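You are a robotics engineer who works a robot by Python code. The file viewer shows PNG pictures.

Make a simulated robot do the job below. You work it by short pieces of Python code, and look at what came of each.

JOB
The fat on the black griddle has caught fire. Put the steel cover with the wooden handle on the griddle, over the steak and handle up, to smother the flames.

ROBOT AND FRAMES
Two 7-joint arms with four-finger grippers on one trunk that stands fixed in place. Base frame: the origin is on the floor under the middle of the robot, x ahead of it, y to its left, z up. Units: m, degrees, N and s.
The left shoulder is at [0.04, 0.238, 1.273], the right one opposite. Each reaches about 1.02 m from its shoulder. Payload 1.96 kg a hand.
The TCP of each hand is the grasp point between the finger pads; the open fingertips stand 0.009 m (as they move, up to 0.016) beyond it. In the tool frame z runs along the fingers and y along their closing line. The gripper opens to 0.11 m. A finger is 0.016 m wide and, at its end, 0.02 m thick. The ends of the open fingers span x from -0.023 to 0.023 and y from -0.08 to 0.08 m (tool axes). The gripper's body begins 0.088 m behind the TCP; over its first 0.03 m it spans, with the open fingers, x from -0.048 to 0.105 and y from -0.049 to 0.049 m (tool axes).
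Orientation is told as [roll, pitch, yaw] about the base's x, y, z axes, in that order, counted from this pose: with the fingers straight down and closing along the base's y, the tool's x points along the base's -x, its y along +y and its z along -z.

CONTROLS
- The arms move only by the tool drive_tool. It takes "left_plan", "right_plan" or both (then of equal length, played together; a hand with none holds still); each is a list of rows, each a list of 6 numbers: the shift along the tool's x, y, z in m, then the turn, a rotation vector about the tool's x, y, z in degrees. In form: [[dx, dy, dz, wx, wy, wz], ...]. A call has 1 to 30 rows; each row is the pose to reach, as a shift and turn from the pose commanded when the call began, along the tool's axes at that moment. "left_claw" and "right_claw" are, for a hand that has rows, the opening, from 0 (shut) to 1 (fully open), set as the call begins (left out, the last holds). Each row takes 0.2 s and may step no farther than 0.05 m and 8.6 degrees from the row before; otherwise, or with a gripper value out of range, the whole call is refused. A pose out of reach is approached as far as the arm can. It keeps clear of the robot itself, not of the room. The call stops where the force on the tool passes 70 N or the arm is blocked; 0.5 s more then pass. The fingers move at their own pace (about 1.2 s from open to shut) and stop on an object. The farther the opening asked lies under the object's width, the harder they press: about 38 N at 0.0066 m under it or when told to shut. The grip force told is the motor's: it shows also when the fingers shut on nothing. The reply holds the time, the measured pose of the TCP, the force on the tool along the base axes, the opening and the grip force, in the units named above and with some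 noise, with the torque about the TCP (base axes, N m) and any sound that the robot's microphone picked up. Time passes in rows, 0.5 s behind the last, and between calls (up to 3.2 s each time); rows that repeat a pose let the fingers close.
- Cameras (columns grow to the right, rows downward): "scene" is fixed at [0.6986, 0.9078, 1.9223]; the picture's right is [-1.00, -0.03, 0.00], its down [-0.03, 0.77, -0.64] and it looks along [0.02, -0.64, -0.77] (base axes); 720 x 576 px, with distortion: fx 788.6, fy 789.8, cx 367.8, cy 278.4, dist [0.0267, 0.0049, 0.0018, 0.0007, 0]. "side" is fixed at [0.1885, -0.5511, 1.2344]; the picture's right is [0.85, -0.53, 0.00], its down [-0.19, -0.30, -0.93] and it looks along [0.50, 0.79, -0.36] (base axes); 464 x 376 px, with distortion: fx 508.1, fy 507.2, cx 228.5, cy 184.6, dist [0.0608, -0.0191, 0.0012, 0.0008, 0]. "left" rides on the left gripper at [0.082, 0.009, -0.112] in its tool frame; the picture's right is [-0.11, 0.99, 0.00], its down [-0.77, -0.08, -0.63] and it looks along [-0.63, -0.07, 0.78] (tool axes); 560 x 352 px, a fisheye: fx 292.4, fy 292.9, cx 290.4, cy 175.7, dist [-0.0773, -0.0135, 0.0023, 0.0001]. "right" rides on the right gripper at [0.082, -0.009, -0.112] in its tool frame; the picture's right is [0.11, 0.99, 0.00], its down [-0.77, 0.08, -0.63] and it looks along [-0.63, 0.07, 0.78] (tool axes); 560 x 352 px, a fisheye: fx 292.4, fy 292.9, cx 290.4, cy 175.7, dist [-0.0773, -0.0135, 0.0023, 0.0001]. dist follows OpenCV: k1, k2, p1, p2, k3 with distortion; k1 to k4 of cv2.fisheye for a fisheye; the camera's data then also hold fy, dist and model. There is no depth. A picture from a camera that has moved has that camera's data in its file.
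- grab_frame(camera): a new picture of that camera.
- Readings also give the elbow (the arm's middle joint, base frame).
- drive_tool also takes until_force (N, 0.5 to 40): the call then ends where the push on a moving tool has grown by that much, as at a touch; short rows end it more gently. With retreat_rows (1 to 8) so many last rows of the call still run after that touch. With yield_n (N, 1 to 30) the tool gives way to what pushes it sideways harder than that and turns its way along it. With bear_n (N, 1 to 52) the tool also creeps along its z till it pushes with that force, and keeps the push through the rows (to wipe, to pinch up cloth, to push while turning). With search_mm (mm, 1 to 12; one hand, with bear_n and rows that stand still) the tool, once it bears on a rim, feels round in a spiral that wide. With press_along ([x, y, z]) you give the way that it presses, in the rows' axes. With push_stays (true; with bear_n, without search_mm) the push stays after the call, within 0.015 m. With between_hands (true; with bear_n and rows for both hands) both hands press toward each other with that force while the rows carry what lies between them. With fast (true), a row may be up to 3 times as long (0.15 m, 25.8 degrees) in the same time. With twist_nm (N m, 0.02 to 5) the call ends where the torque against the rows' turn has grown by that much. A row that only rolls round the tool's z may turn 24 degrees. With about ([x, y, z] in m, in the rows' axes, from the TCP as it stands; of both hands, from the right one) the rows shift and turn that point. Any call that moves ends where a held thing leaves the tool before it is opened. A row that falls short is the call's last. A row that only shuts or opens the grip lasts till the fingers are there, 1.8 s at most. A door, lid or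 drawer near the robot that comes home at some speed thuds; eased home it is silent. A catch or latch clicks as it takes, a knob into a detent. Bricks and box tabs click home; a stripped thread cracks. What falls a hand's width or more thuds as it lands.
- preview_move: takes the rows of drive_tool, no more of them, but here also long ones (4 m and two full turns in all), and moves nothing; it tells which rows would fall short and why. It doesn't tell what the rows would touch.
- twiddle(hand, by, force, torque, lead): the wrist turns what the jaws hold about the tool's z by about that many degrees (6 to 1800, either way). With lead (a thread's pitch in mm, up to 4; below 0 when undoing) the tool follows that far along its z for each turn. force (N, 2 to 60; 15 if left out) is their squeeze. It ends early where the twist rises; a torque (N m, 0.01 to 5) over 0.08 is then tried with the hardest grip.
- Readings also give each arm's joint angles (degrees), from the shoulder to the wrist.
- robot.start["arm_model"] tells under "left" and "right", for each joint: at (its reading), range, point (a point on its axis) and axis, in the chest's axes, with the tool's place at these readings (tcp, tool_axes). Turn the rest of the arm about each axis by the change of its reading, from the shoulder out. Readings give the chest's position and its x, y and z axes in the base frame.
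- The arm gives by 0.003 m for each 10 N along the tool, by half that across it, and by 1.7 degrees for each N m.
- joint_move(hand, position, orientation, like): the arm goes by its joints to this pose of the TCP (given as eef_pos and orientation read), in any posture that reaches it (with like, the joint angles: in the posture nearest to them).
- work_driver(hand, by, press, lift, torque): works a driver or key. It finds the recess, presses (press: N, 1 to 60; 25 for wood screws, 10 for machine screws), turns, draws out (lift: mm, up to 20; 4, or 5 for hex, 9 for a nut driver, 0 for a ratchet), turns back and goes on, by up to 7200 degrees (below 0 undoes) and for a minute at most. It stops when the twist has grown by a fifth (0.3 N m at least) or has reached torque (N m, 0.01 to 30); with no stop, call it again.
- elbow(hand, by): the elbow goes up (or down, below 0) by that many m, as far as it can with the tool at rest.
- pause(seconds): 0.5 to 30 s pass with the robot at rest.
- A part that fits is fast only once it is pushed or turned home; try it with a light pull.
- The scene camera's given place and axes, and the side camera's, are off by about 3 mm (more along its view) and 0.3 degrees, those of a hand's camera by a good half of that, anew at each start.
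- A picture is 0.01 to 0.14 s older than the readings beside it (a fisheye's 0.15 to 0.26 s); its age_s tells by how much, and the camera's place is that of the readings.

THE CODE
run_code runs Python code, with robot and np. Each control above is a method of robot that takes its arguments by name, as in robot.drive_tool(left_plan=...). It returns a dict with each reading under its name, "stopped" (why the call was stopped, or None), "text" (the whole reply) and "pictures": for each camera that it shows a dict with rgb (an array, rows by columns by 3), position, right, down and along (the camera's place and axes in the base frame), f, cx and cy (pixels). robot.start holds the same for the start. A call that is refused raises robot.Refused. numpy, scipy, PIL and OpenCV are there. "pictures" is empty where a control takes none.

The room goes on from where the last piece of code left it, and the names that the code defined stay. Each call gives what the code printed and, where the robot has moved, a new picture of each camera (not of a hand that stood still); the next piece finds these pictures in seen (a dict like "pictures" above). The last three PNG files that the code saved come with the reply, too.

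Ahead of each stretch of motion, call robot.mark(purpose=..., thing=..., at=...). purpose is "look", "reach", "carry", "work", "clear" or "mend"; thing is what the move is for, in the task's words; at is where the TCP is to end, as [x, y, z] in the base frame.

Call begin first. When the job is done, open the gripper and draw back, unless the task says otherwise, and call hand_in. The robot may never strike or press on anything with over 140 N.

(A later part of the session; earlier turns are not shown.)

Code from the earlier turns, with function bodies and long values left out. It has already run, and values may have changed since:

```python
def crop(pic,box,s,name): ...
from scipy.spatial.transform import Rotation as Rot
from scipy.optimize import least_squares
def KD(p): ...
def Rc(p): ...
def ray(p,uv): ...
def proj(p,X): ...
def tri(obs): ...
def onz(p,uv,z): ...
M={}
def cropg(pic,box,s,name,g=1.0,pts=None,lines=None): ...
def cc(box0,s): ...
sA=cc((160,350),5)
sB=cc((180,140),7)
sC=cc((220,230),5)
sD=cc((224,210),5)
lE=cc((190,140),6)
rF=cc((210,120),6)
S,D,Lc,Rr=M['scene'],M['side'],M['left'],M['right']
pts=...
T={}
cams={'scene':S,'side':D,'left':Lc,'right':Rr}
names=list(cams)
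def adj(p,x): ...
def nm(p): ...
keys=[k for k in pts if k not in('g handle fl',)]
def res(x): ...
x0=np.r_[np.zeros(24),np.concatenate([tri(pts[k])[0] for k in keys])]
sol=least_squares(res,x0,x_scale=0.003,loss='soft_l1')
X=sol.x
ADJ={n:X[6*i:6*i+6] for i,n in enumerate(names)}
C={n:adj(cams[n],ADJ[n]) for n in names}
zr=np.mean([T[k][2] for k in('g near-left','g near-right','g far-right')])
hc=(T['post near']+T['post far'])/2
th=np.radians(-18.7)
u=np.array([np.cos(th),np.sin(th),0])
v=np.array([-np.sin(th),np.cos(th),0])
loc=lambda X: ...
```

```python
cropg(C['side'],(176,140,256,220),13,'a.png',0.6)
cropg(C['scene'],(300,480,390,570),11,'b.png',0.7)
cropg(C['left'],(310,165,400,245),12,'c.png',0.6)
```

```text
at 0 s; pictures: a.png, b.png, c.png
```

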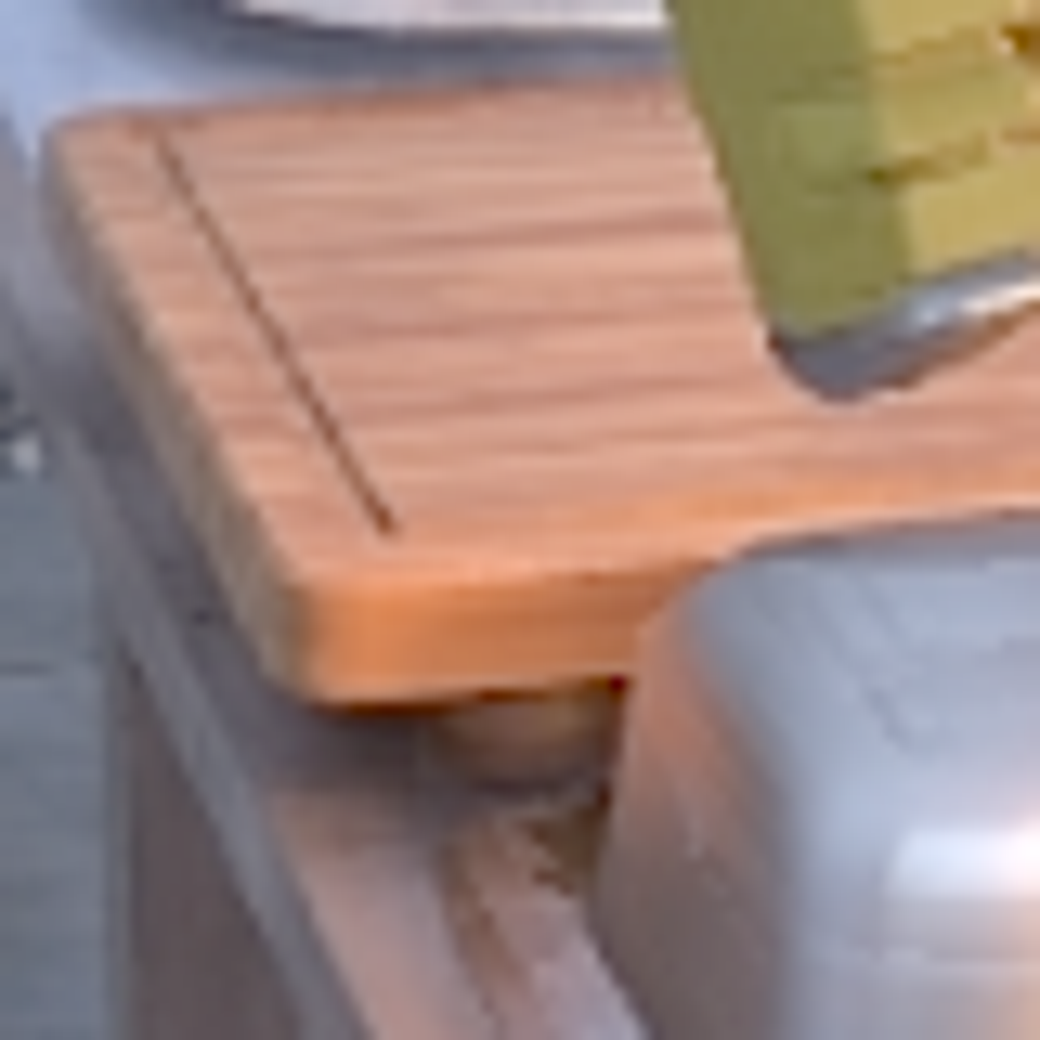

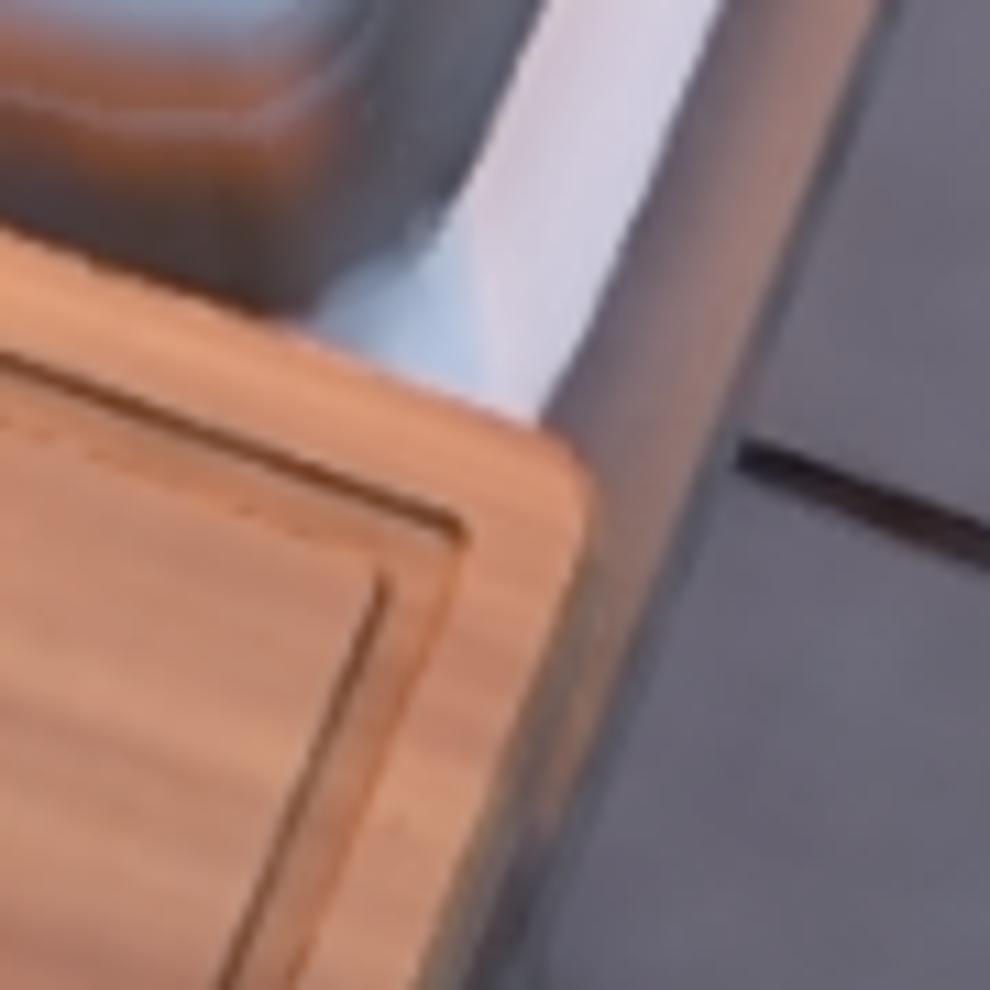

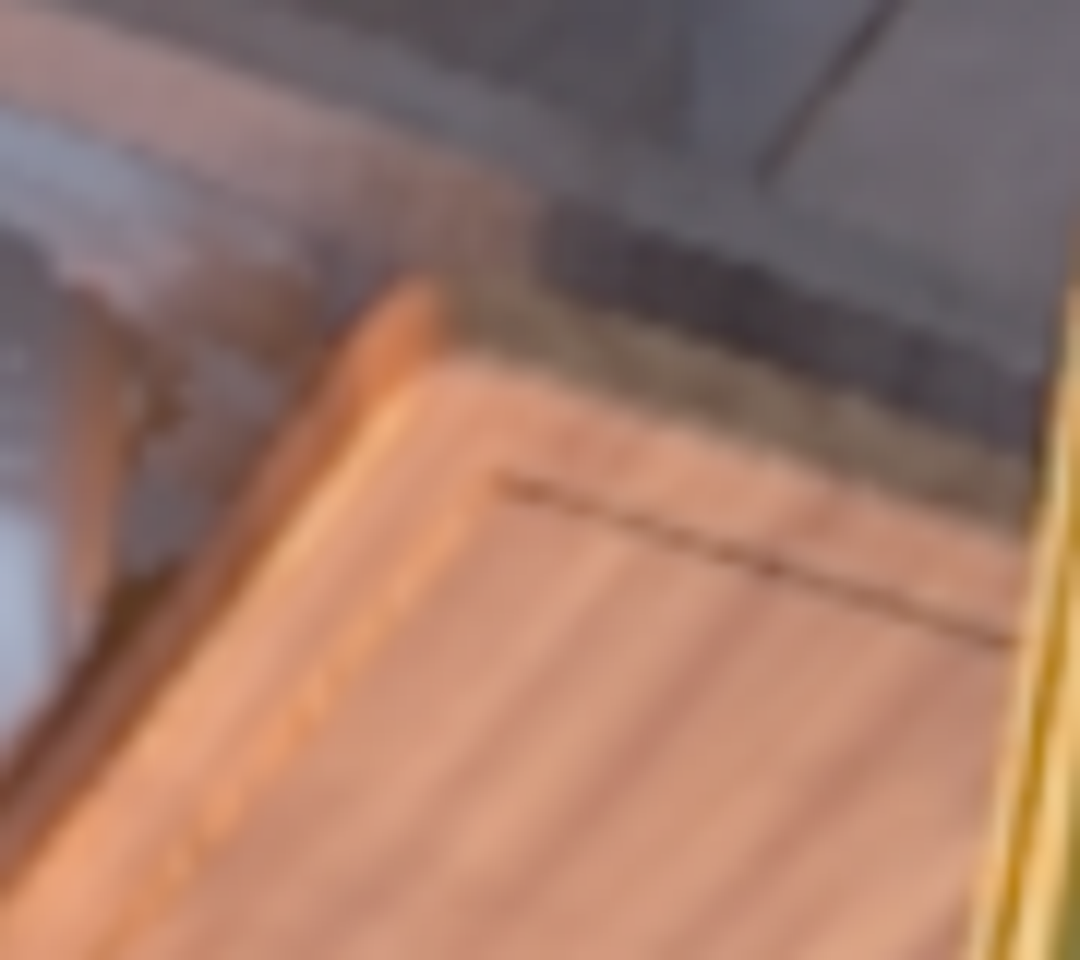

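```python
dA=cc((176,140),13); sG=cc((300,480),11); lH=cc((310,165),12)
pts['board groove']=[(S,sG(386,572)),(D,dA(394,533)),(Lc,lH(495,483))]
keys=list(pts)
x0=np.r_[np.zeros(24),np.concatenate([tri(pts[k])[0] for k in keys])]
def res2(x):
    r=res(x); g=lambda k:x[24+3*keys.index(k):27+3*keys.index(k)]
    e=[(g(a)[2]-g(b)[2])/0.001 for a,b in [('g near-left','g near-right'),('g far-right','g near-right'),('g handle nr','g handle nl'),('g handle nr','g handle fl'),('post near','post far')]]
    return np.r_[r,e]
X=least_squares(res2,x0,x_scale=0.003,loss='soft_l1').x
ADJ={n:X[6*i:6*i+6] for i,n in enumerate(names)}
C={n:adj(cams[n],ADJ[n]) for n in names}
for n in names: print(n,ADJ[n][:3],np.degrees(ADJ[n][3:]))
for j,k in enumerate(keys): T[k]=X[24+3*j:27+3*j]
hc=(T['post near']+T['post far'])/2
zr=np.mean([T[k][2] for k in('g near-left','g near-right','g far-right')])
T['g far-left']=onz(C['scene'],sC(76,462),zr)
for k in keys: print(k,T[k],loc(T[k]),[np.round(proj(C[nm(p)],T[k])[0]-uv,1) for p,uv in pts[k]])
print('fl',T['g far-left'],loc(T['g far-left']))
zb=T['board groove'][2]
for p in [(0,500),(500,675),(940,843)]: print('board edge',loc(onz(C['scene'],sA(*p),zb)))
def onv(p,uv,vv):
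    o,d=ray(p,uv); return o+d*(vv-(o-hc)@v)/(d@v)
for vv in (0.098,0.102):
  print(vv,[loc(onv(C['side'],dA(*p),vv)) for p in [(400,700),(600,680),(400,580)]],[loc(onv(C['left'],lH(*p),vv)) for p in [(390,290),(200,545)]])
for p in [(815,783),(610,735),(430,685),(240,620),(56,543)]: print('g handle',loc(onz(C['scene'],sC(*p),0.773)))
for p in [(197,145),(165,300),(120,450),(48,615)]: print('g handle',loc(onz(C['left'],lE(*p),0.773)))
def W(a,b,z): return np.array([hc[0],hc[1],0])+a*u+b*v+np.array([0,0,z])
def rrect(a,b,r,n=5):
    o=[]
    for i,(sx,sy) in enumerate([(1,1),(-1,1),(-1,-1),(1,-1)]):
        for t in np.linspace(0,np.pi/2,n)+i*np.pi/2: o.append((sx*(a-r)+r*np.cos(t),sy*(b-r)+r*np.sin(t)))
    o=np.array(o+[o[0]]); return np.concatenate([np.linspace(o[i],o[i+1],6) for i in range(len(o)-1)])
fl=np.array([W(a,b,0.752) for a,b in rrect(0.158,0.114,0.035)])
cropg(C['scene'],(160,350,400,540),5,'a.png',lines=[fl])
cropg(C['side'],(180,140,350,260),7,'b.png',0.7,lines=[fl])
cropg(C['left'],(190,140,370,310),6,'c.png',0.7,lines=[fl])
```

```text
scene [-0.0004  0.0002 -0.0003] [-0.0077  0.0457 -0.0015]
side [ 0.002  -0.0007 -0.0024] [-0.0591  0.0153 -0.1298]
left [ 0.0003  0.0002 -0.0006] [ 0.0321 -0.0394  0.0348]
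right [-0.001   0.      0.0025] [ 0.0055 -0.1529 -0.0659]
post near [0.8181 0.3059 0.8206] [-0.0523  0.0001  0.8206] [array([-0.,  0.]), array([-0.3,  0. ]), array([-0.2,  0.2])]
post far [0.9171 0.2721 0.8208] [ 0.0523 -0.0001  0.8208] [array([-0.1, -0.3]), array([0.1, 0. ]), array([ 0.9, -0.5])]
handle near [0.8097 0.3079 0.8607] [-0.0609 -0.0007  0.8607] [array([-0.1,  0.2]), array([-0.2, -0.1]), array([-0.4,  0. ])]
handle far [0.9243 0.271  0.8597] [0.0595 0.0011 0.8597] [array([0.4, 0.1]), array([ 1.1, -0.2]), array([ 0.5, -0.1])]
g near-left [0.6862 0.1697 0.7868] [-0.1335 -0.1712  0.7868] [array([0.5, 0.3]), array([ 1.4, -0.1])]
g near-right [ 0.6314 -0.0114  0.7867] [-0.1274 -0.3603  0.7867] [array([ 0.1, -0. ]), array([0.3, 0.3]), array([0.4, 0.1])]
g far-right [ 0.902  -0.1017  0.7863] [ 0.1578 -0.3591  0.7863] [array([-0.3,  0. ]), array([-0.8,  0.5])]
board groove [0.7612 0.4577 0.8003] [-0.1549  0.1257  0.8003] [array([0. , 0.1]), array([-0.1, -0. ]), array([-0.2,  0.1])]
table corner [ 0.5588 -0.079   0.7469] [-0.1745 -0.4475  0.7469] [array([-0.4,  0.4]), array([-0.3, -0.6]), array([-0.8, -0.7])]
g handle nr [ 0.6225 -0.0391  0.7733] [-0.1269 -0.3894  0.7733] [array([-0.3, -0.1]), array([-0. ,  0.1]), array([ 0.1, -0.2])]
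g handle nl [0.6974 0.192  0.7735] [-0.1301 -0.1464  0.7735] [array([-0.2, -0.3]), array([ 0.3, -0.4])]
g handle fl [0.9689 0.1022 0.7728] [ 0.1558 -0.1445  0.7728] [array([0.2, 0. ]), array([-0. ,  0.9])]
fl [0.964  0.0764 0.7866] [ 0.1595 -0.1705  0.7866]
board edge [0.1506 0.1008 0.8003]
board edge [-0.0209  0.0985  0.8003]
board edge [-0.165   0.1003  0.8003]
0.098 [array([-0.1594,  0.098 ,  0.7777]), array([-0.1216,  0.098 ,  0.7782]), array([-0.159 ,  0.098 ,  0.8014])] [array([-0.1714,  0.098 ,  0.7788]), array([-0.1024,  0.098 ,  0.7782])]
0.102 [array([-0.1586,  0.102 ,  0.7761]), array([-0.1207,  0.102 ,  0.7766]), array([-0.1583,  0.102 ,  0.7999])] [array([-0.1664,  0.102 ,  0.7719]), array([-0.0964,  0.102 ,  0.7712])]
g handle [-0.1306 -0.1463  0.773 ]
g handle [-0.0583 -0.1394  0.773 ]
g handle [ 0.0076 -0.1363  0.773 ]
g handle [ 0.0807 -0.1375  0.773 ]
g handle [ 0.1561 -0.1443  0.773 ]
g handle [-0.1285 -0.1468  0.773 ]
g handle [-0.0569 -0.1394  0.773 ]
g handle [ 0.0282 -0.1371  0.773 ]
g handle [ 0.1514 -0.1451  0.773 ]
at 0 s; pictures: a.png, b.png, c.png
```

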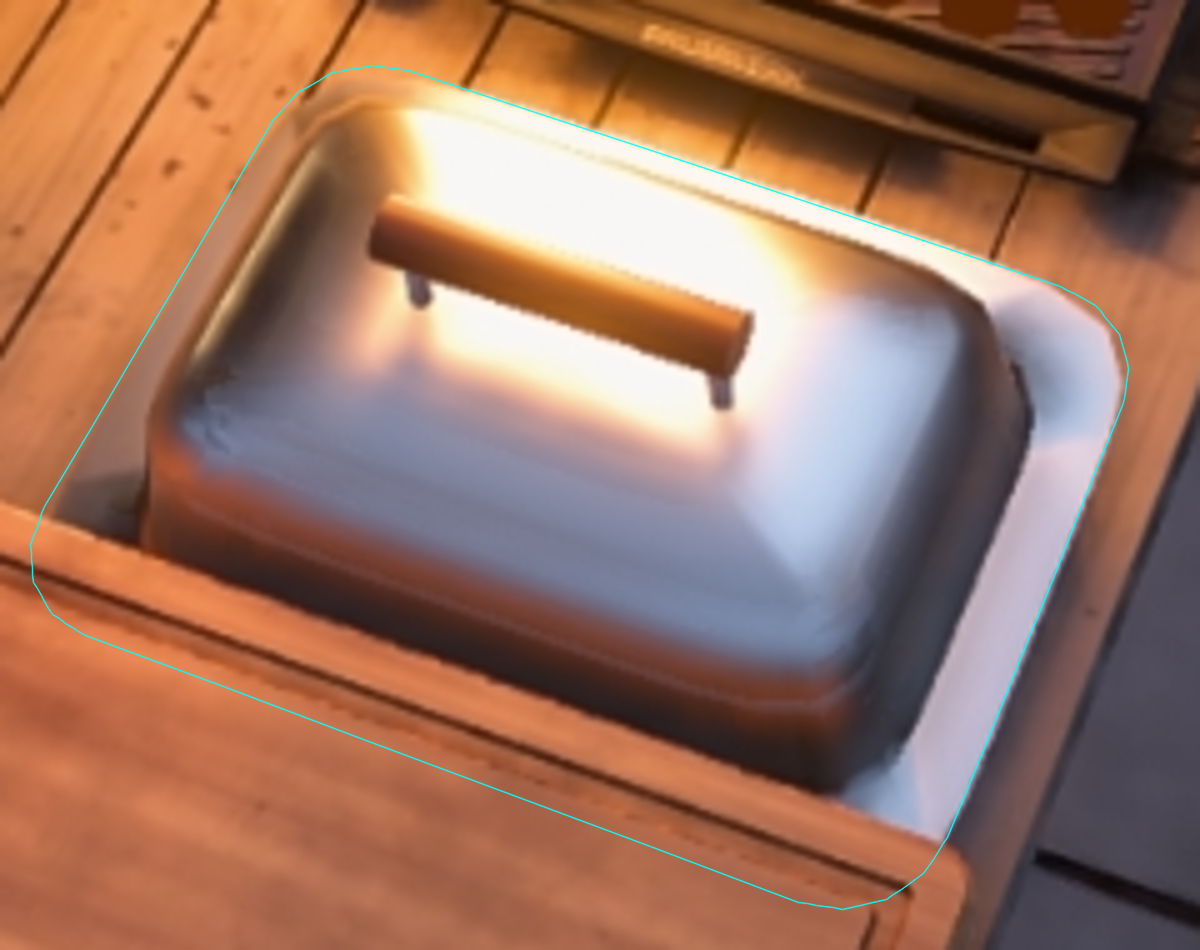

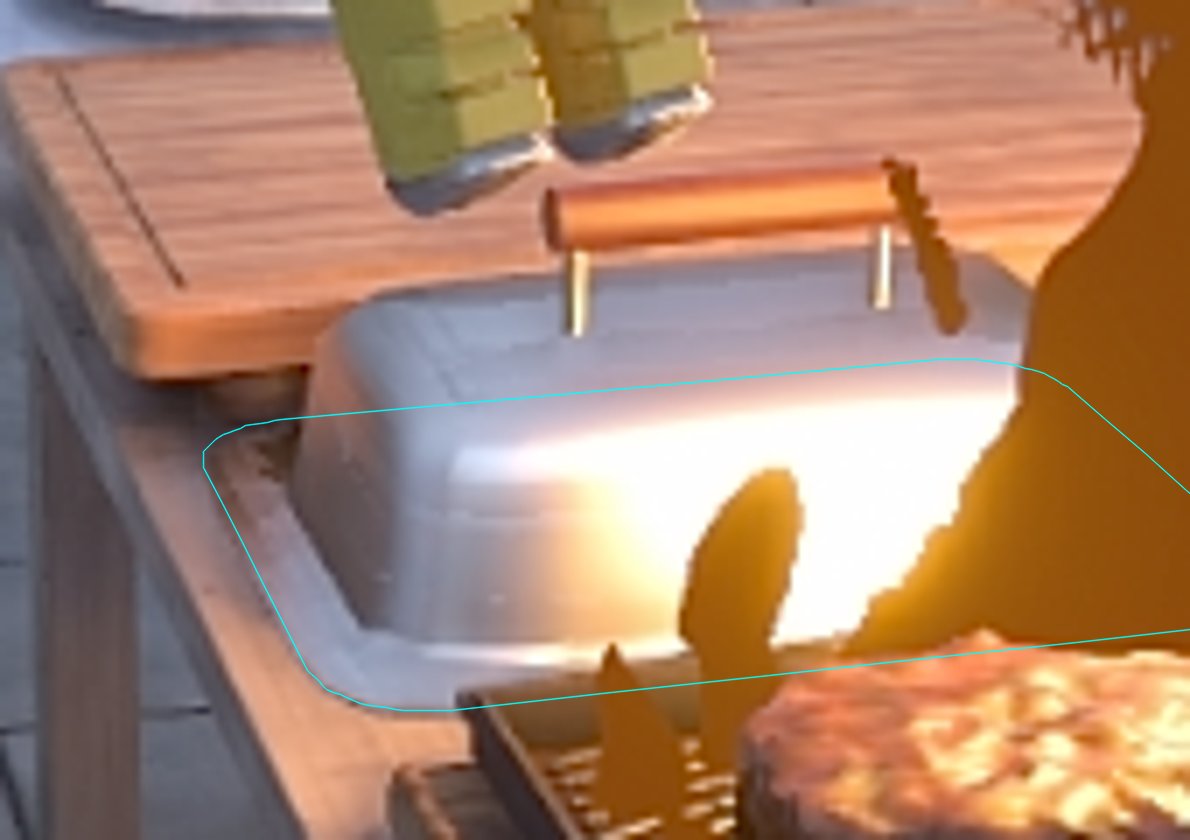

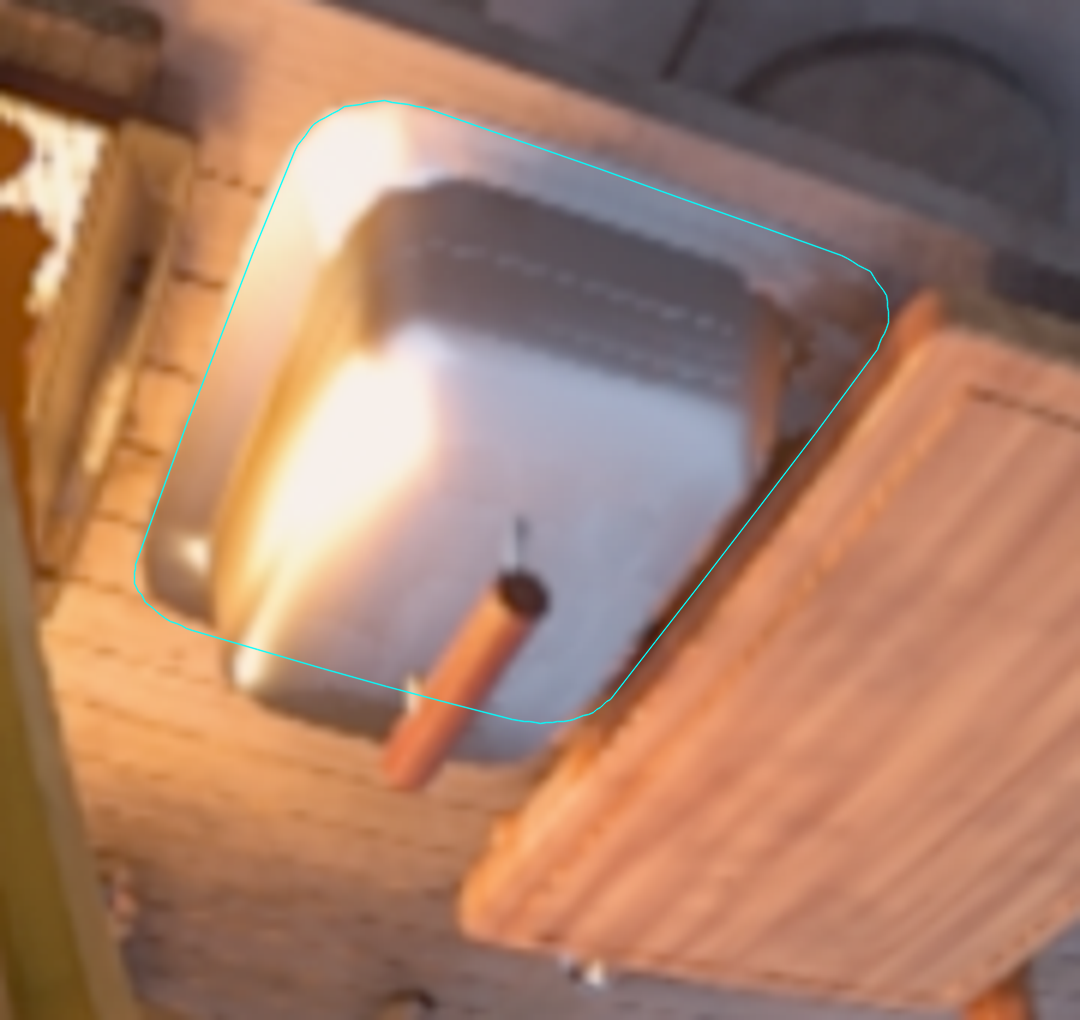

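```python
from scipy.spatial.transform import Slerp
from scipy.interpolate import PchipInterpolator
R0=np.diag([-1.,1,-1]); Z=np.array([0,0,1.])
def Rof(o): return Rot.from_euler('xyz',o,degrees=True).as_matrix()@R0
def rows(cmd,poses):
    p,R_=cmd
    return [[float(a) for a in np.r_[R_.T@(q-p),Rot.from_matrix(R_.T@Q).as_rotvec(degrees=True)]] for q,Q in poses]
cmd=(np.array(robot.start['left_eef_pos']),Rof(robot.start['left_orientation']))
print(cmd)
print('oven foot',loc(onz(C['scene'],(229,263),0.747)),loc(onz(C['right'],rF(165,795),0.747)))
# steak: top and foot of near side
f=onz(C['side'],sD(560,362),0.775); print('steak foot',loc(f),'top',loc(onv(C['side'],sD(560,245),loc(f)[1])))
for p in [(550,170),(700,220),(860,330),(820,410),(640,450),(495,210)]: print('steak',loc(onz(C['scene'],sC(*p),0.82)))
G=np.array([T[k] for k in('g near-left','g near-right','g far-right','g far-left')]); gc=G.mean(0); print('gc',gc,loc(gc))
def Rg(a):
    a=np.radians(a); z=np.sin(a)*u-np.cos(a)*Z; return np.c_[np.cross(v,z),v,z]
bar=W(0,0,0.8602)
for a in (25,30,35):
    R_=Rg(a); g=bar+0.006*R_[:,2]
    Rt=Rot.from_rotvec(-np.radians(10)*u).as_matrix()
    d=gc-W(0,0,0.747)
    ps=[(g-0.08*R_[:,2],R_),(g,R_),(g-0.012*v+0.03*Z,Rt@R_),(g-0.05*v+0.12*Z,R_),(g+d+0.08*Z,R_),(g+d,R_)]
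    print(a,robot.preview_move(left_plan=rows(cmd,ps))['text'])
```

```text
(array([0.4332, 0.3008, 1.1133]), array([[-0.9806, -0.1959,  0.0021],
       [-0.1959,  0.9806, -0.0014],
       [-0.0017, -0.0017, -1.    ]]))
oven foot [ 0.2536 -0.32    0.747 ] [ 0.2575 -0.3201  0.747 ]
steak foot [-0.0248 -0.336   0.775 ] top [-0.0283 -0.336   0.8197]
steak [ 0.0415 -0.3313  0.82  ]
steak [-0.0189 -0.3285  0.82  ]
steak [-0.0907 -0.3009  0.82  ]
steak [-0.0895 -0.2623  0.82  ]
steak [-0.0369 -0.2237  0.82  ]
steak [ 0.0529 -0.3064  0.82  ]
gc [0.7959 0.0332 0.7866] [ 0.0141 -0.2652  0.7866]
25 left hand would fall short: row 1, 2, 3, 4, 5 (row 1: joint 7 at its end (1 is at the shoulder); short by 0.051 m and 4.0 degrees; another posture of the arm reaches the last pose)
30 left hand would fall short: row 1, 2, 3, 4 (row 1: joint 7 at its end (1 is at the shoulder); short by 0.019 m and 2.0 degrees; another posture of the arm reaches the last pose)
35 left hand would fall short: row 2, 3, 4 (row 2: joint 7 at its end (1 is at the shoulder); short by 0.053 m and 0.0 degrees; another posture of the arm reaches the last pose)
at 0 s; pictures: scene, side
```

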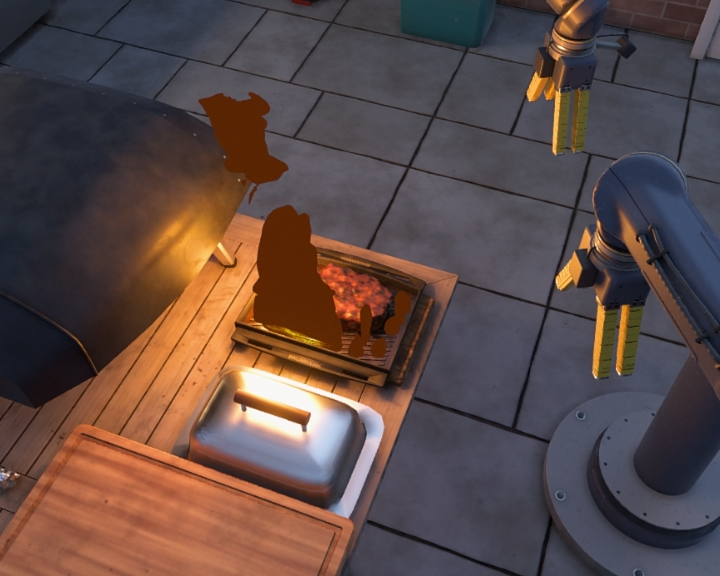

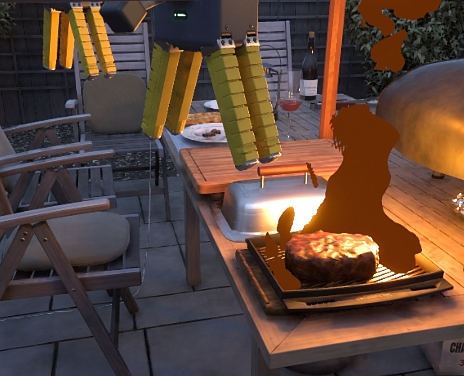

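```python
AM=robot.start['arm_model']; chest=np.array(robot.start['chest position'])
def rod(a,t):
    a=np.array(a)/np.linalg.norm(a); K=np.array([[0,-a[2],a[1]],[a[2],0,-a[0]],[-a[1],a[0],0]])
    return np.eye(3)+np.sin(t)*K+(1-np.cos(t))*K@K
def fk(h,q,full=False):
    m=AM[h]; R_=np.eye(3); t=np.zeros(3); P_=[]
    for i in range(7):
        p=np.array(m['point'][i]); P_.append(R_@p+t+chest)
        Ri=rod(m['axis'][i],np.radians(q[i]-m['at'][i]))
        t=t+R_@(p-Ri@p); R_=R_@Ri
    o=(R_@np.array(m['tcp'])+t+chest,R_@np.array(m['tool_axes']).T)
    return o+(P_,) if full else o
def ik(h,pose,q0,mar=3,w=2e-5):
    rg=np.array(AM[h]['range']); lo,hi=rg[:,0]+mar,rg[:,1]-mar
    def f(q):
        p,R_=fk(h,q); return np.r_[p-pose[0],0.3*Rot.from_matrix(R_.T@pose[1]).as_rotvec(),w*(q-q0)]
    s=least_squares(f,np.clip(q0,lo+.01,hi-.01),bounds=(lo,hi),max_nfev=60)
    return s.x,np.linalg.norm(s.fun[:6])
def interp(a,b,n):
    sl=Slerp([0,1],Rot.from_matrix([a[1],b[1]])); return [(a[0]+(b[0]-a[0])*s,sl(s).as_matrix()) for s in np.linspace(0,1,n+1)[1:]]
np.set_printoptions(precision=3,suppress=True,linewidth=160)
for h in('left','right'):
  c0=(np.array(robot.start[h+'_eef_pos']),Rof(robot.start[h+'_orientation']))
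  for a in (35,40,45,50,55):
    R_=Rg(a); g=bar+0.006*R_[:,2]
    ps=[(g-0.08*R_[:,2],R_),(g,R_),(g+0.005*v+0.03*Z,Rt@R_),(g-0.05*v+0.12*Z,R_),(g+d+0.08*Z,R_),(g+d,R_)]
    print(h,a,robot.preview_move(**{h+'_plan':rows(c0,ps)})['text'])
    if h=='left':
      q=np.array(AM[h]['at']); prev=c0
      for p in ps:
        for pp in interp(prev,p,5): q,e=ik(h,pp,q)
        prev=p; print('   ',q.round(0),round(e,4),fk(h,q,True)[2][3])
```

```text
left 35 left hand would fall short: row 2, 3, 4 (row 2: joint 7 at its end (1 is at the shoulder); short by 0.053 m and 0.0 degrees; another posture of the arm reaches the last pose)
    [  88.   36. -115.   68. -103.   36. -169.] 0.0001 [0.416 0.474 1.247]
    [  85.   26. -125.   54.  -90.   25. -169.] 0.0182 [0.447 0.407 1.216]
    [  85.   31. -117.   59.  -90.   28. -169.] 0.0417 [0.432 0.441 1.221]
    [  97.   27. -126.   65.  -92.   35. -167.] 0.0 [0.446 0.417 1.302]
    [ 100.   11. -129.   75. -115.   40. -129.] 0.0 [0.476 0.299 1.331]
    [  92.    9. -129.   70. -121.   36. -124.] 0.0 [0.481 0.287 1.272]
left 40 left hand would fall short: row 2, 3, 4 (row 2: joint 7 at its end (1 is at the shoulder); short by 0.014 m and 0.0 degrees; another posture of the arm reaches the last pose)
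    [  75.   40.  -92.   72. -123.   43. -169.] 0.0 [0.386 0.501 1.181]
    [  83.   27. -123.   54.  -90.   20. -169.] 0.0081 [0.442 0.416 1.206]
    [  83.   32. -115.   59.  -90.   23. -169.] 0.0311 [0.426 0.449 1.211]
    [  96.   29. -126.   68. -101.   29. -156.] 0.0 [0.44  0.43  1.299]
    [  97.   14. -123.   79. -130.   42. -121.] 0.0 [0.475 0.321 1.31 ]
    [  89.   13. -124.   73. -137.   39. -116.] 0.0 [0.478 0.31  1.249]
left 45 left hand would fall short: row 3, 4 (row 3: joint 7 at its end (1 is at the shoulder); short by 0.027 m and 9.0 degrees; another posture of the arm reaches the last pose)
    [  66.   42.  -79.   75. -133.   44. -169.] 0.0 [0.363 0.511 1.137]
    [  78.   30. -112.   54.  -99.   19. -169.] 0.0001 [0.428 0.432 1.178]
    [  81.   33. -113.   59.  -90.   18. -169.] 0.0216 [0.421 0.455 1.199]
    [  94.   32. -121.   72. -115.   27. -145.] 0.0 [0.432 0.448 1.283]
    [  92.   18. -116.   82. -145.   47. -118.] 0.0 [0.471 0.346 1.275]
    [  84.   16. -115.   76. -151.   44. -114.] 0.0 [0.47  0.333 1.215]
left 50 every row is in reach
    [  63.   44.  -78.   77. -138.   37. -162.] 0.0 [0.35  0.52  1.127]
    [  68.   33.  -90.   56. -119.   24. -169.] 0.0 [0.402 0.449 1.127]
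    [  79.   34. -110.   59.  -90.   13. -169.] 0.0133 [0.414 0.461 1.187]
    [  87.   35. -110.   74. -131.   29. -140.] 0.0 [0.418 0.469 1.245]
    [  85.   21. -105.   84. -157.   52. -120.] 0.0 [0.462 0.367 1.228]
    [  85.   16. -119.   77. -161.   42. -102.] 0.0035 [0.47  0.333 1.22 ]
left 55 left hand would fall short: row 5, 6 (row 5: joint 5 at its end (1 is at the shoulder); short by 0.042 m and 0.0 degrees; another posture of the arm reaches the last pose)
    [  61.   45.  -78.   79. -145.   31. -153.] 0.0 [0.339 0.527 1.116]
    [  64.   33.  -84.   57. -127.   20. -164.] 0.0 [0.389 0.455 1.105]
    [  76.   35. -107.   58.  -90.    8. -169.] 0.0063 [0.408 0.466 1.172]
    [  78.   38.  -96.   76. -142.   32. -141.] 0.0 [0.402 0.484 1.196]
    [  92.   19. -118.   84. -161.   45. -103.] 0.0114 [0.469 0.353 1.27 ]
    [  82.   18. -113.   76. -161.   41. -108.] 0.0264 [0.465 0.343 1.2  ]
right 35 right hand would fall short: row 1, 2, 3, 4, 5 (row 1: joint 2 at its end (1 is at the shoulder); short by 0.131 m and 10.0 degrees; another posture of the arm reaches the last pose)
right 40 right hand would fall short: row 1, 2, 3, 4, 5 (row 1: joint 2 at its end (1 is at the shoulder); short by 0.126 m and 11.0 degrees; another posture of the arm reaches the last pose)
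right 45 right hand would fall short: row 1, 2, 3, 4, 5 (row 1: joint 2 at its end (1 is at the shoulder); short by 0.122 m and 11.0 degrees; another posture of the arm reaches the last pose)
right 50 right hand would fall short: row 1, 2, 3, 4, 5 (row 1: the arm would meet the robot's body; short by 0.121 m and 12.0 degrees; another posture of the arm reaches the last pose)
right 55 right hand would fall short: row 1, 2, 3, 4, 5 (row 1: joint 2, 5 at its end (1 is at the shoulder); short by 0.121 m and 13.0 degrees; another posture of the arm reaches the last pose)
at 0 s; pictures: scene, side
```

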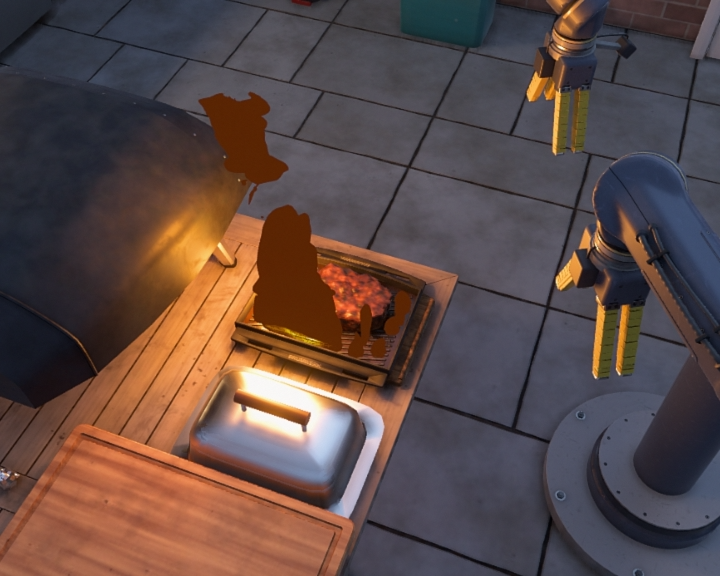

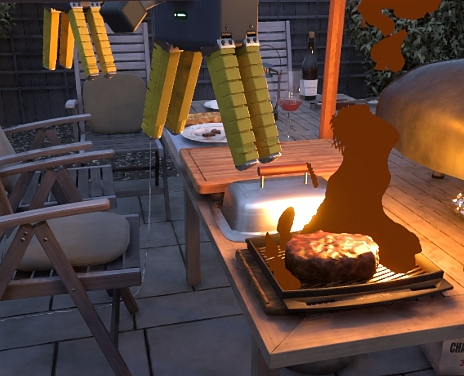

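```python
Fl=np.diag([-1.,-1,1])
h='left'
for a in (25,30,35,40):
    R_=Rg(a)@Fl; g=bar+0.006*R_[:,2]
    ps=[(g-0.08*R_[:,2],R_),(g,R_),(g+0.005*v+0.03*Z,Rt@R_),(g-0.05*v+0.12*Z,R_),(g+d+0.08*Z,R_),(g+d,R_),(g+d-0.2*R_[:,2],R_)]
    print(h,a,robot.preview_move(left_plan=rows(cmd,ps))['text'])
    q=np.array(AM[h]['at']); prev=cmd
    for p in ps:
        for pp in interp(prev,p,8): q,e=ik(h,pp,q)
        prev=p; print('   ',q.round(0),round(e,4),fk(h,q,True)[2][3])
```

```text
left 25 every row is in reach
    [  64.   27.  -53.   56. -147.   84.  -23.] 0.0 [0.414 0.419 1.115]
    [  65.   17.  -50.   33. -144.   72.  -31.] 0.0 [0.438 0.346 1.108]
    [  69.   16.  -45.   23. -136.   76.  -42.] 0.0 [0.451 0.339 1.14 ]
    [  69.   23.  -55.   55. -150.   89.  -21.] 0.0 [0.439 0.384 1.142]
    [  68.   11.  -61.   66. -161.   96.   -1.] 0.0 [0.455 0.292 1.125]
    [  63.    9.  -62.   62. -161.   87.    1.] 0.0 [0.44  0.281 1.085]
    [  75.   21.  -64.   90. -158.  111.    6.] 0.0 [0.453 0.369 1.176]
left 30 every row is in reach
    [  60.   30.  -50.   63. -148.   80.  -20.] 0.0 [0.395 0.437 1.096]
    [  61.   20.  -48.   41. -145.   68.  -27.] 0.0 [0.422 0.368 1.088]
    [  64.   20.  -44.   35. -136.   73.  -35.] 0.0 [0.432 0.369 1.11 ]
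    [  66.   25.  -53.   60. -150.   84.  -17.] 0.0 [0.427 0.399 1.126]
    [  67.   13.  -63.   71. -161.   91.    5.] 0.0 [0.449 0.309 1.117]
    [  62.   12.  -64.   66. -161.   81.    7.] 0.0 [0.434 0.299 1.079]
    [  74.   24.  -67.   97. -159.  105.   13.] 0.0 [0.442 0.394 1.169]
left 35 every row is in reach
    [  57.   32.  -48.   68. -148.   74.  -16.] 0.0 [0.377 0.452 1.078]
    [  58.   22.  -46.   46. -145.   63.  -24.] 0.0 [0.407 0.383 1.07 ]
    [  60.   22.  -42.   42. -135.   68.  -31.] 0.0 [0.415 0.388 1.089]
    [  64.   26.  -51.   65. -151.   79.  -14.] 0.0 [0.415 0.411 1.11 ]
    [  67.   15.  -65.   75. -161.   85.   11.] 0.0 [0.445 0.326 1.114]
    [  62.   14.  -67.   70. -161.   75.   14.] 0.0 [0.431 0.317 1.078]
    [  74.   28.  -71.  104. -160.   99.   22.] 0.0 [0.432 0.419 1.17 ]
left 40 every row is in reach
    [  53.   33.  -46.   72. -148.   69.  -13.] 0.0 [0.359 0.463 1.061]
    [  55.   23.  -44.   51. -144.   58.  -22.] 0.0 [0.394 0.394 1.055]
    [  57.   24.  -41.   47. -134.   63.  -28.] 0.0 [0.401 0.4   1.071]
    [  61.   27.  -49.   68. -152.   74.  -11.] 0.0 [0.403 0.421 1.094]
    [  67.   18.  -70.   79. -161.   78.   18.] 0.0 [0.442 0.344 1.117]
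    [  63.   17.  -73.   73. -161.   68.   23.] 0.0 [0.43  0.335 1.085]
    [  76.   32.  -79.  109. -160.   90.   33.] 0.0 [0.424 0.444 1.187]
at 0 s; pictures: scene, side
```

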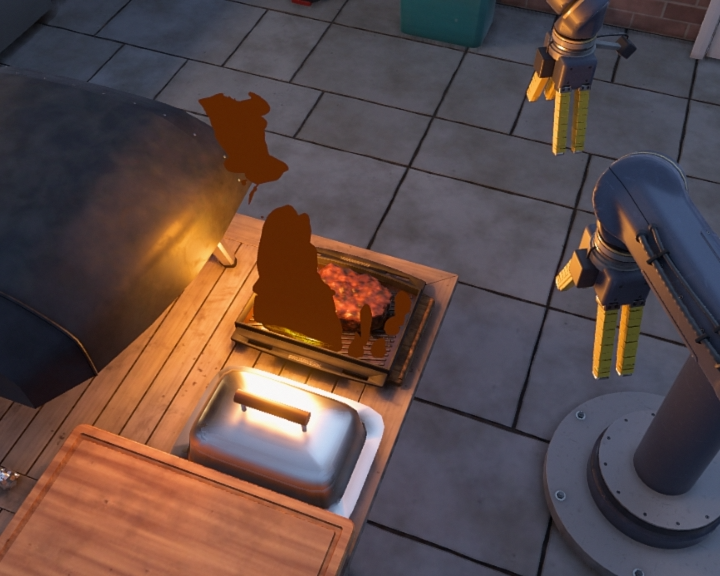

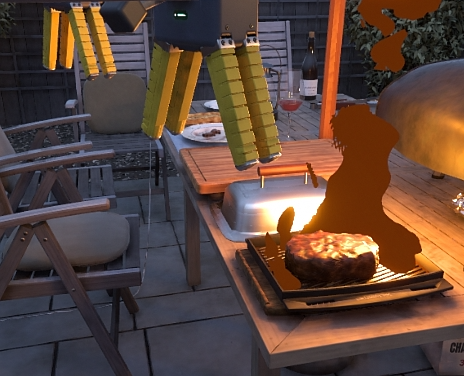

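```python
np.set_printoptions(precision=4,suppress=True,linewidth=160)
for p in [(250,190),(180,295),(100,375)]: print('oven',loc(onz(C['scene'],p,0.85)),loc(onz(C['scene'],p,0.92)))
RG=Rg(30)@Fl; g=bar+0.006*RG[:,2]; pre=g-0.075*RG[:,2]
def prof(n,k=3):
    w=np.minimum(np.minimum(np.arange(1,n+1),np.arange(n,0,-1))/(k+1),1); return np.cumsum(w)/w.sum()
def bez(P_,s):
    P_=np.array(P_)
    while len(P_)>1: P_=P_[:-1]*(1-s)+P_[1:]*s
    return P_[0]
def steps(cmd,ps):
    a=[cmd]+ps
    return max(np.linalg.norm(a[i+1][0]-a[i][0]) for i in range(len(ps))),max(np.degrees(Rot.from_matrix(a[i][1].T@a[i+1][1]).magnitude()) for i in range(len(ps)))
sl=Slerp([0,1],Rot.from_matrix([cmd[1],RG]))
ps=[(bez([cmd[0],pre-0.12*RG[:,2],pre],min(s,1)),sl(min(s,1)).as_matrix()) for s in prof(22)]
print(steps(cmd,ps))
pv=robot.preview_move(left_plan=rows(cmd,ps))['text']; print(pv)
def go(ps,**k):
    global cmd
    r=robot.drive_tool(left_plan=rows(cmd,ps),**k); print(r['text'])
    cmd=ps[-1] if not r['stopped'] else (np.array(r['left_eef_pos']),Rof(r['left_orientation']))
    print('err',np.array(r['left_eef_pos'])-ps[-1][0],Rot.from_matrix(Rof(r['left_orientation'])@ps[-1][1].T).as_rotvec(degrees=True))
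    return r
if 'every row' in pv:
    robot.mark(purpose='reach',thing='steel cover with the wooden handle',at=[float(x) for x in g])
    r=go(ps,left_claw=0.55)
```

```text
oven [ 0.2476 -0.4275  0.85  ] [ 0.208  -0.3649  0.92  ]
oven [ 0.2457 -0.1499  0.85  ] [ 0.2062 -0.1053  0.92  ]
oven [0.284  0.0387 0.85  ] [0.2421 0.0709 0.92  ]
(np.float64(0.03450339442913066), np.float64(7.948746336427596))
every row is in reach
t: 4.9
left_eef_pos: [0.8334, 0.3005, 0.9188]
left_orientation: [0.3, 29.7, 161.6]
left_ft_force: [0.6, -0.1, 0.1]
left_torque: [0.0, -0.01, -0.05]
left_width: 0.0613
left_gripper_force: 2.7
left_joint angles: [60.7, 29.5, -51.0, 61.2, -146.8, 78.8, -19.7]
left_elbow: [0.397, 0.4358, 1.0983]
right_eef_pos: [0.4293, -0.1234, 1.0931]
right_orientation: [0.1, 0.0, 11.0]
right_ft_force: [-0.1, -0.5, 1.3]
right_torque: [-0.03, 0.04, -0.02]
right_width: 0.1101
right_gripper_force: 0.1
right_joint angles: [90.6, 35.2, -82.1, 128.9, -124.3, 118.4, -137.0]
right_elbow: [0.4187, -0.4662, 1.2804]
left joints allow a turn about the tool's z of: [170.0, -200.0]
chest position: [0.0001, 0.0007, 1.2736]
chest axes: [[1.0, 0.0, 0.0], [0.0, 1.0, 0.0], [0.0, 0.0, 1.0]]
err [-0.0015  0.0005 -0.0012] [-0.1512  0.3672  0.1507]
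at 5 s; pictures: scene, left, side
```

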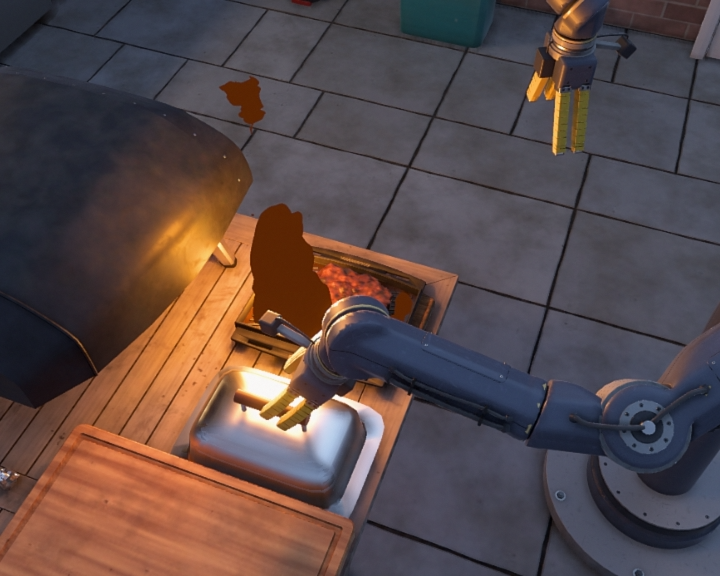

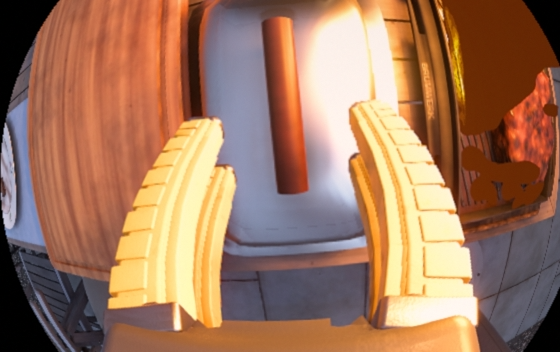

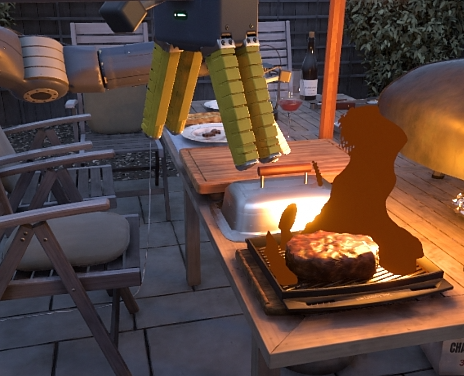

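```python
L1=robot.grab_frame(camera='left')['pictures']['left']
print({a:b for a,b in L1.items() if a!='rgb'})
ln=lambda a,b,n=20:np.linspace(a,b,n)
lines=[fl,ln(W(-.06,.01,.8602),W(.06,.01,.8602)),ln(W(-.06,-.01,.8602),W(.06,-.01,.8602)),ln(W(-.17,.099,.80),W(.17,.099,.80)),ln(W(-.13,-.136,.773),W(.15,-.136,.773))]+[ln(G[i],G[(i+1)%4]) for i in range(4)]
for e in(-.06,.06): lines.append(np.array([W(e,.01*np.cos(t),.8602+.01*np.sin(t)) for t in np.linspace(0,np.pi,12)]))
cropg(L1,(120,0,560,320),3,'a.png',0.8,lines=lines)
for p in [(262,22),(292,21),(277,190),(308,189)]: print(loc(onz(L1,p,0.8602)))
```

```text
{'position': array([0.8476, 0.2877, 1.0568]), 'right': array([-0.4036, -0.9137, -0.0476]), 'down': array([-0.9054,  0.3913,  0.1647]), 'along': array([-0.1319,  0.1096, -0.9852]), 'f': 292.4, 'cx': 290.4, 'cy': 175.7, 'fy': 292.9, 'dist': array([-0.0773, -0.0135,  0.0023,  0.0001]), 'model': 'fisheye', 'age_s': 0.18}
[0.0614 0.0149 0.8602]
[ 0.0594 -0.0063  0.8602]
[-0.0597  0.0148  0.8602]
[-0.0607 -0.0066  0.8602]
at 5 s; pictures: a.png
```

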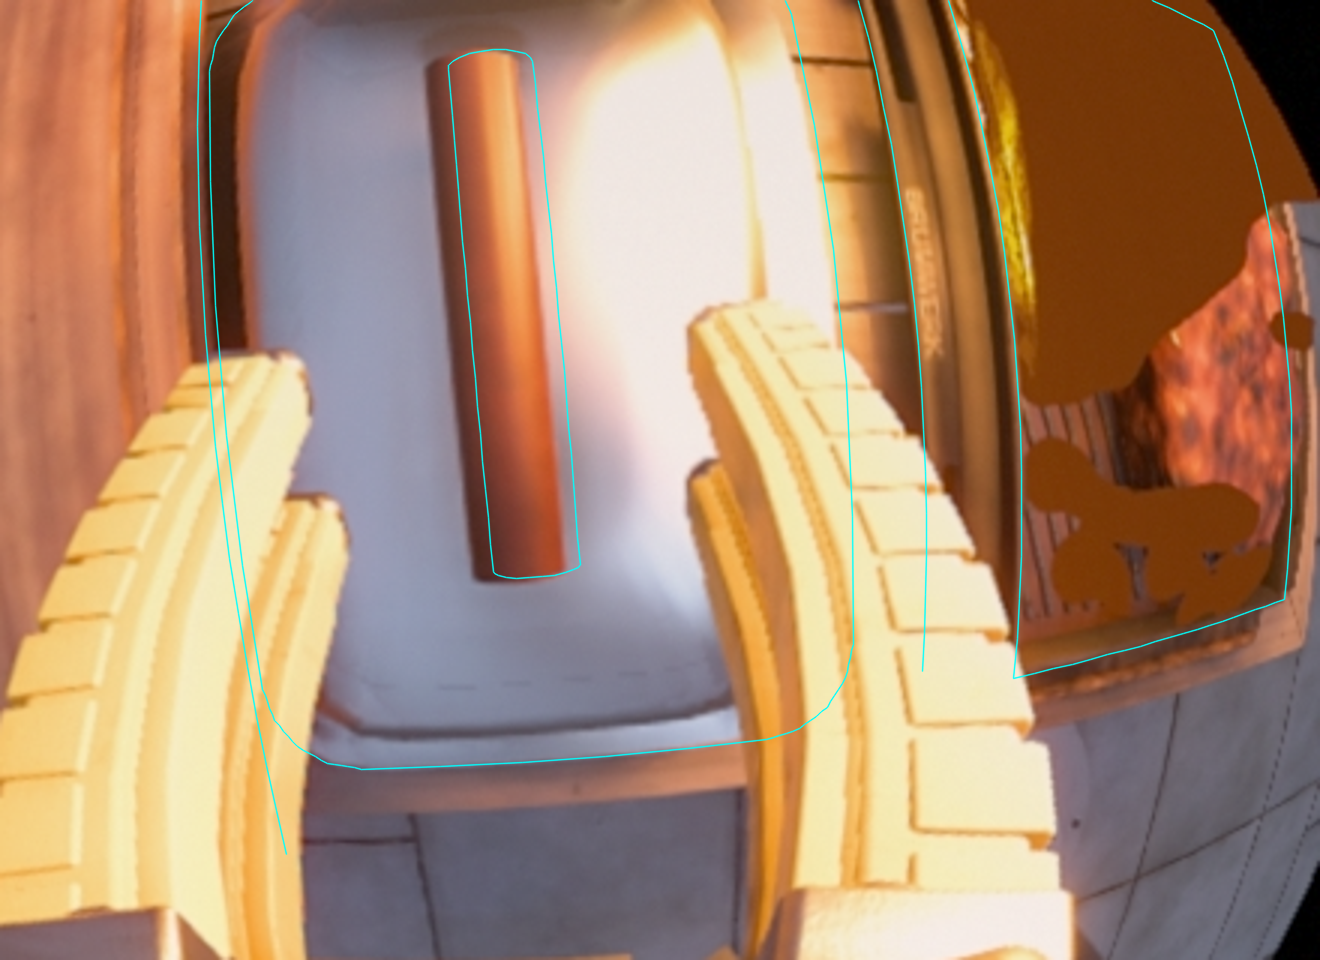

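```python
pm,Rm=np.array(r['left_eef_pos']),Rof(r['left_orientation'])
Rcam=Rc(L1)
print('cam in tool',Rm.T@(L1['position']-pm),Rm.T@L1['right'],Rm.T@L1['along'])
k=cc((120,0),3)
for p,zz in [((310,395),0.006),((688,350),0.006),((348,545),0.006),((688,495),0.006)]:
    o,dd=ray(L1,k(*p)); o=Rm.T@(o-pm); dd=Rm.T@dd; print(o+dd*(zz-o[2])/dd[2])
for i in range(4):
    l=robot.grab_frame(camera='left')['pictures']['left']; print(l['position'],l['along'],loc(onz(l,(285,105),0.8602)))
```

```text
cam in tool [ 0.0836  0.0082 -0.1112] [-0.1057  0.9944 -0.0003] [-0.6269 -0.0664  0.7763]
[ 0.0192 -0.0306  0.006 ]
[0.0208 0.0285 0.006 ]
[-0.0118 -0.0312  0.006 ]
[-0.007   0.0287  0.006 ]
[0.8476 0.2877 1.0568] [-0.1319  0.1096 -0.9852] [-0.0023  0.004   0.8602]
[0.8476 0.2877 1.0568] [-0.1319  0.1096 -0.9852] [-0.0023  0.004   0.8602]
[0.8476 0.2877 1.0568] [-0.1319  0.1096 -0.9852] [-0.0023  0.004   0.8602]
[0.8476 0.2877 1.0568] [-0.1319  0.1096 -0.9852] [-0.0023  0.004   0.8602]
at 5 s; pictures: none, as the robot has not moved
```

```python
bar=W(0.001,0.0027,0.861); g=bar+0.006*RG[:,2]
ps=[(cmd[0]+(g-cmd[0])*s,RG) for s in prof(6,2)]
robot.mark(purpose='reach',thing='steel cover with the wooden handle',at=[float(x) for x in g])
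r=go(ps)
if not r['stopped'] and np.linalg.norm(r['left_ft_force'])<6:
    r=go([cmd],left_claw=0.0)
```

```text
t: 6.6
left_eef_pos: [0.8734, 0.291, 0.8569]
left_orientation: [0.3, 29.7, 161.5]
left_ft_force: [0.6, 0.0, 0.0]
left_torque: [0.0, -0.01, 0.03]
left_width: 0.0613
left_gripper_force: 2.3
left_joint angles: [62.1, 20.0, -49.3, 39.1, -142.6, 67.5, -28.0]
left_elbow: [0.4226, 0.3679, 1.0925]
right_eef_pos: [0.4293, -0.1234, 1.0931]
right_orientation: [0.1, 0.0, 11.0]
right_ft_force: [0.1, 1.1, 0.2]
right_torque: [0.01, 0.02, 0.04]
right_width: 0.1101
right_gripper_force: 0.1
right_joint angles: [90.6, 35.1, -82.1, 128.9, -124.3, 118.4, -137.0]
right_elbow: [0.4187, -0.4662, 1.2804]
left joints allow a turn about the tool's z of: [150.0, -210.0]
chest position: [0.0001, 0.0007, 1.2736]
chest axes: [[1.0, 0.0, 0.0], [0.0, 1.0, 0.0], [0.0, 0.0, 1.0]]
err [0.0011 0.0007 0.0011] [-0.1509  0.3673  0.0507]
t: 8.0
left_eef_pos: [0.8723, 0.2912, 0.8563]
left_orientation: [0.3, 29.7, 161.5]
left_ft_force: [-2.7, -1.4, 1.8]
left_mean force: [-0.91, -0.35, 0.45]
left_torque: [0.0, 0.04, -0.07]
left_width: 0.0197
left_gripper_force: 37.5
left_joint angles: [62.0, 20.1, -49.4, 39.4, -142.7, 67.6, -27.8]
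left_elbow: [0.4259, 0.3652, 1.0907]
right_eef_pos: [0.4291, -0.1234, 1.0931]
right_orientation: [0.1, 0.0, 11.0]
right_ft_force: [-0.6, -0.8, -0.1]
right_mean force: [0.2, 0.05, 0.17]
right_torque: [0.01, -0.02, -0.02]
right_width: 0.1101
right_gripper_force: 0.1
right_joint angles: [90.6, 35.2, -82.1, 128.9, -124.3, 118.3, -137.0]
right_elbow: [0.4187, -0.4662, 1.2804]
left joints allow a turn about the tool's z of: [150.0, -210.0]
chest position: [-0.0001, 0.0006, 1.2736]
chest axes: [[1.0, 0.0001, 0.0002], [-0.0001, 1.0, 0.0], [-0.0002, 0.0, 1.0]]
err [0.     0.0009 0.0005] [-0.1509  0.3673  0.0507]
at 8 s; pictures: scene, left, side
```

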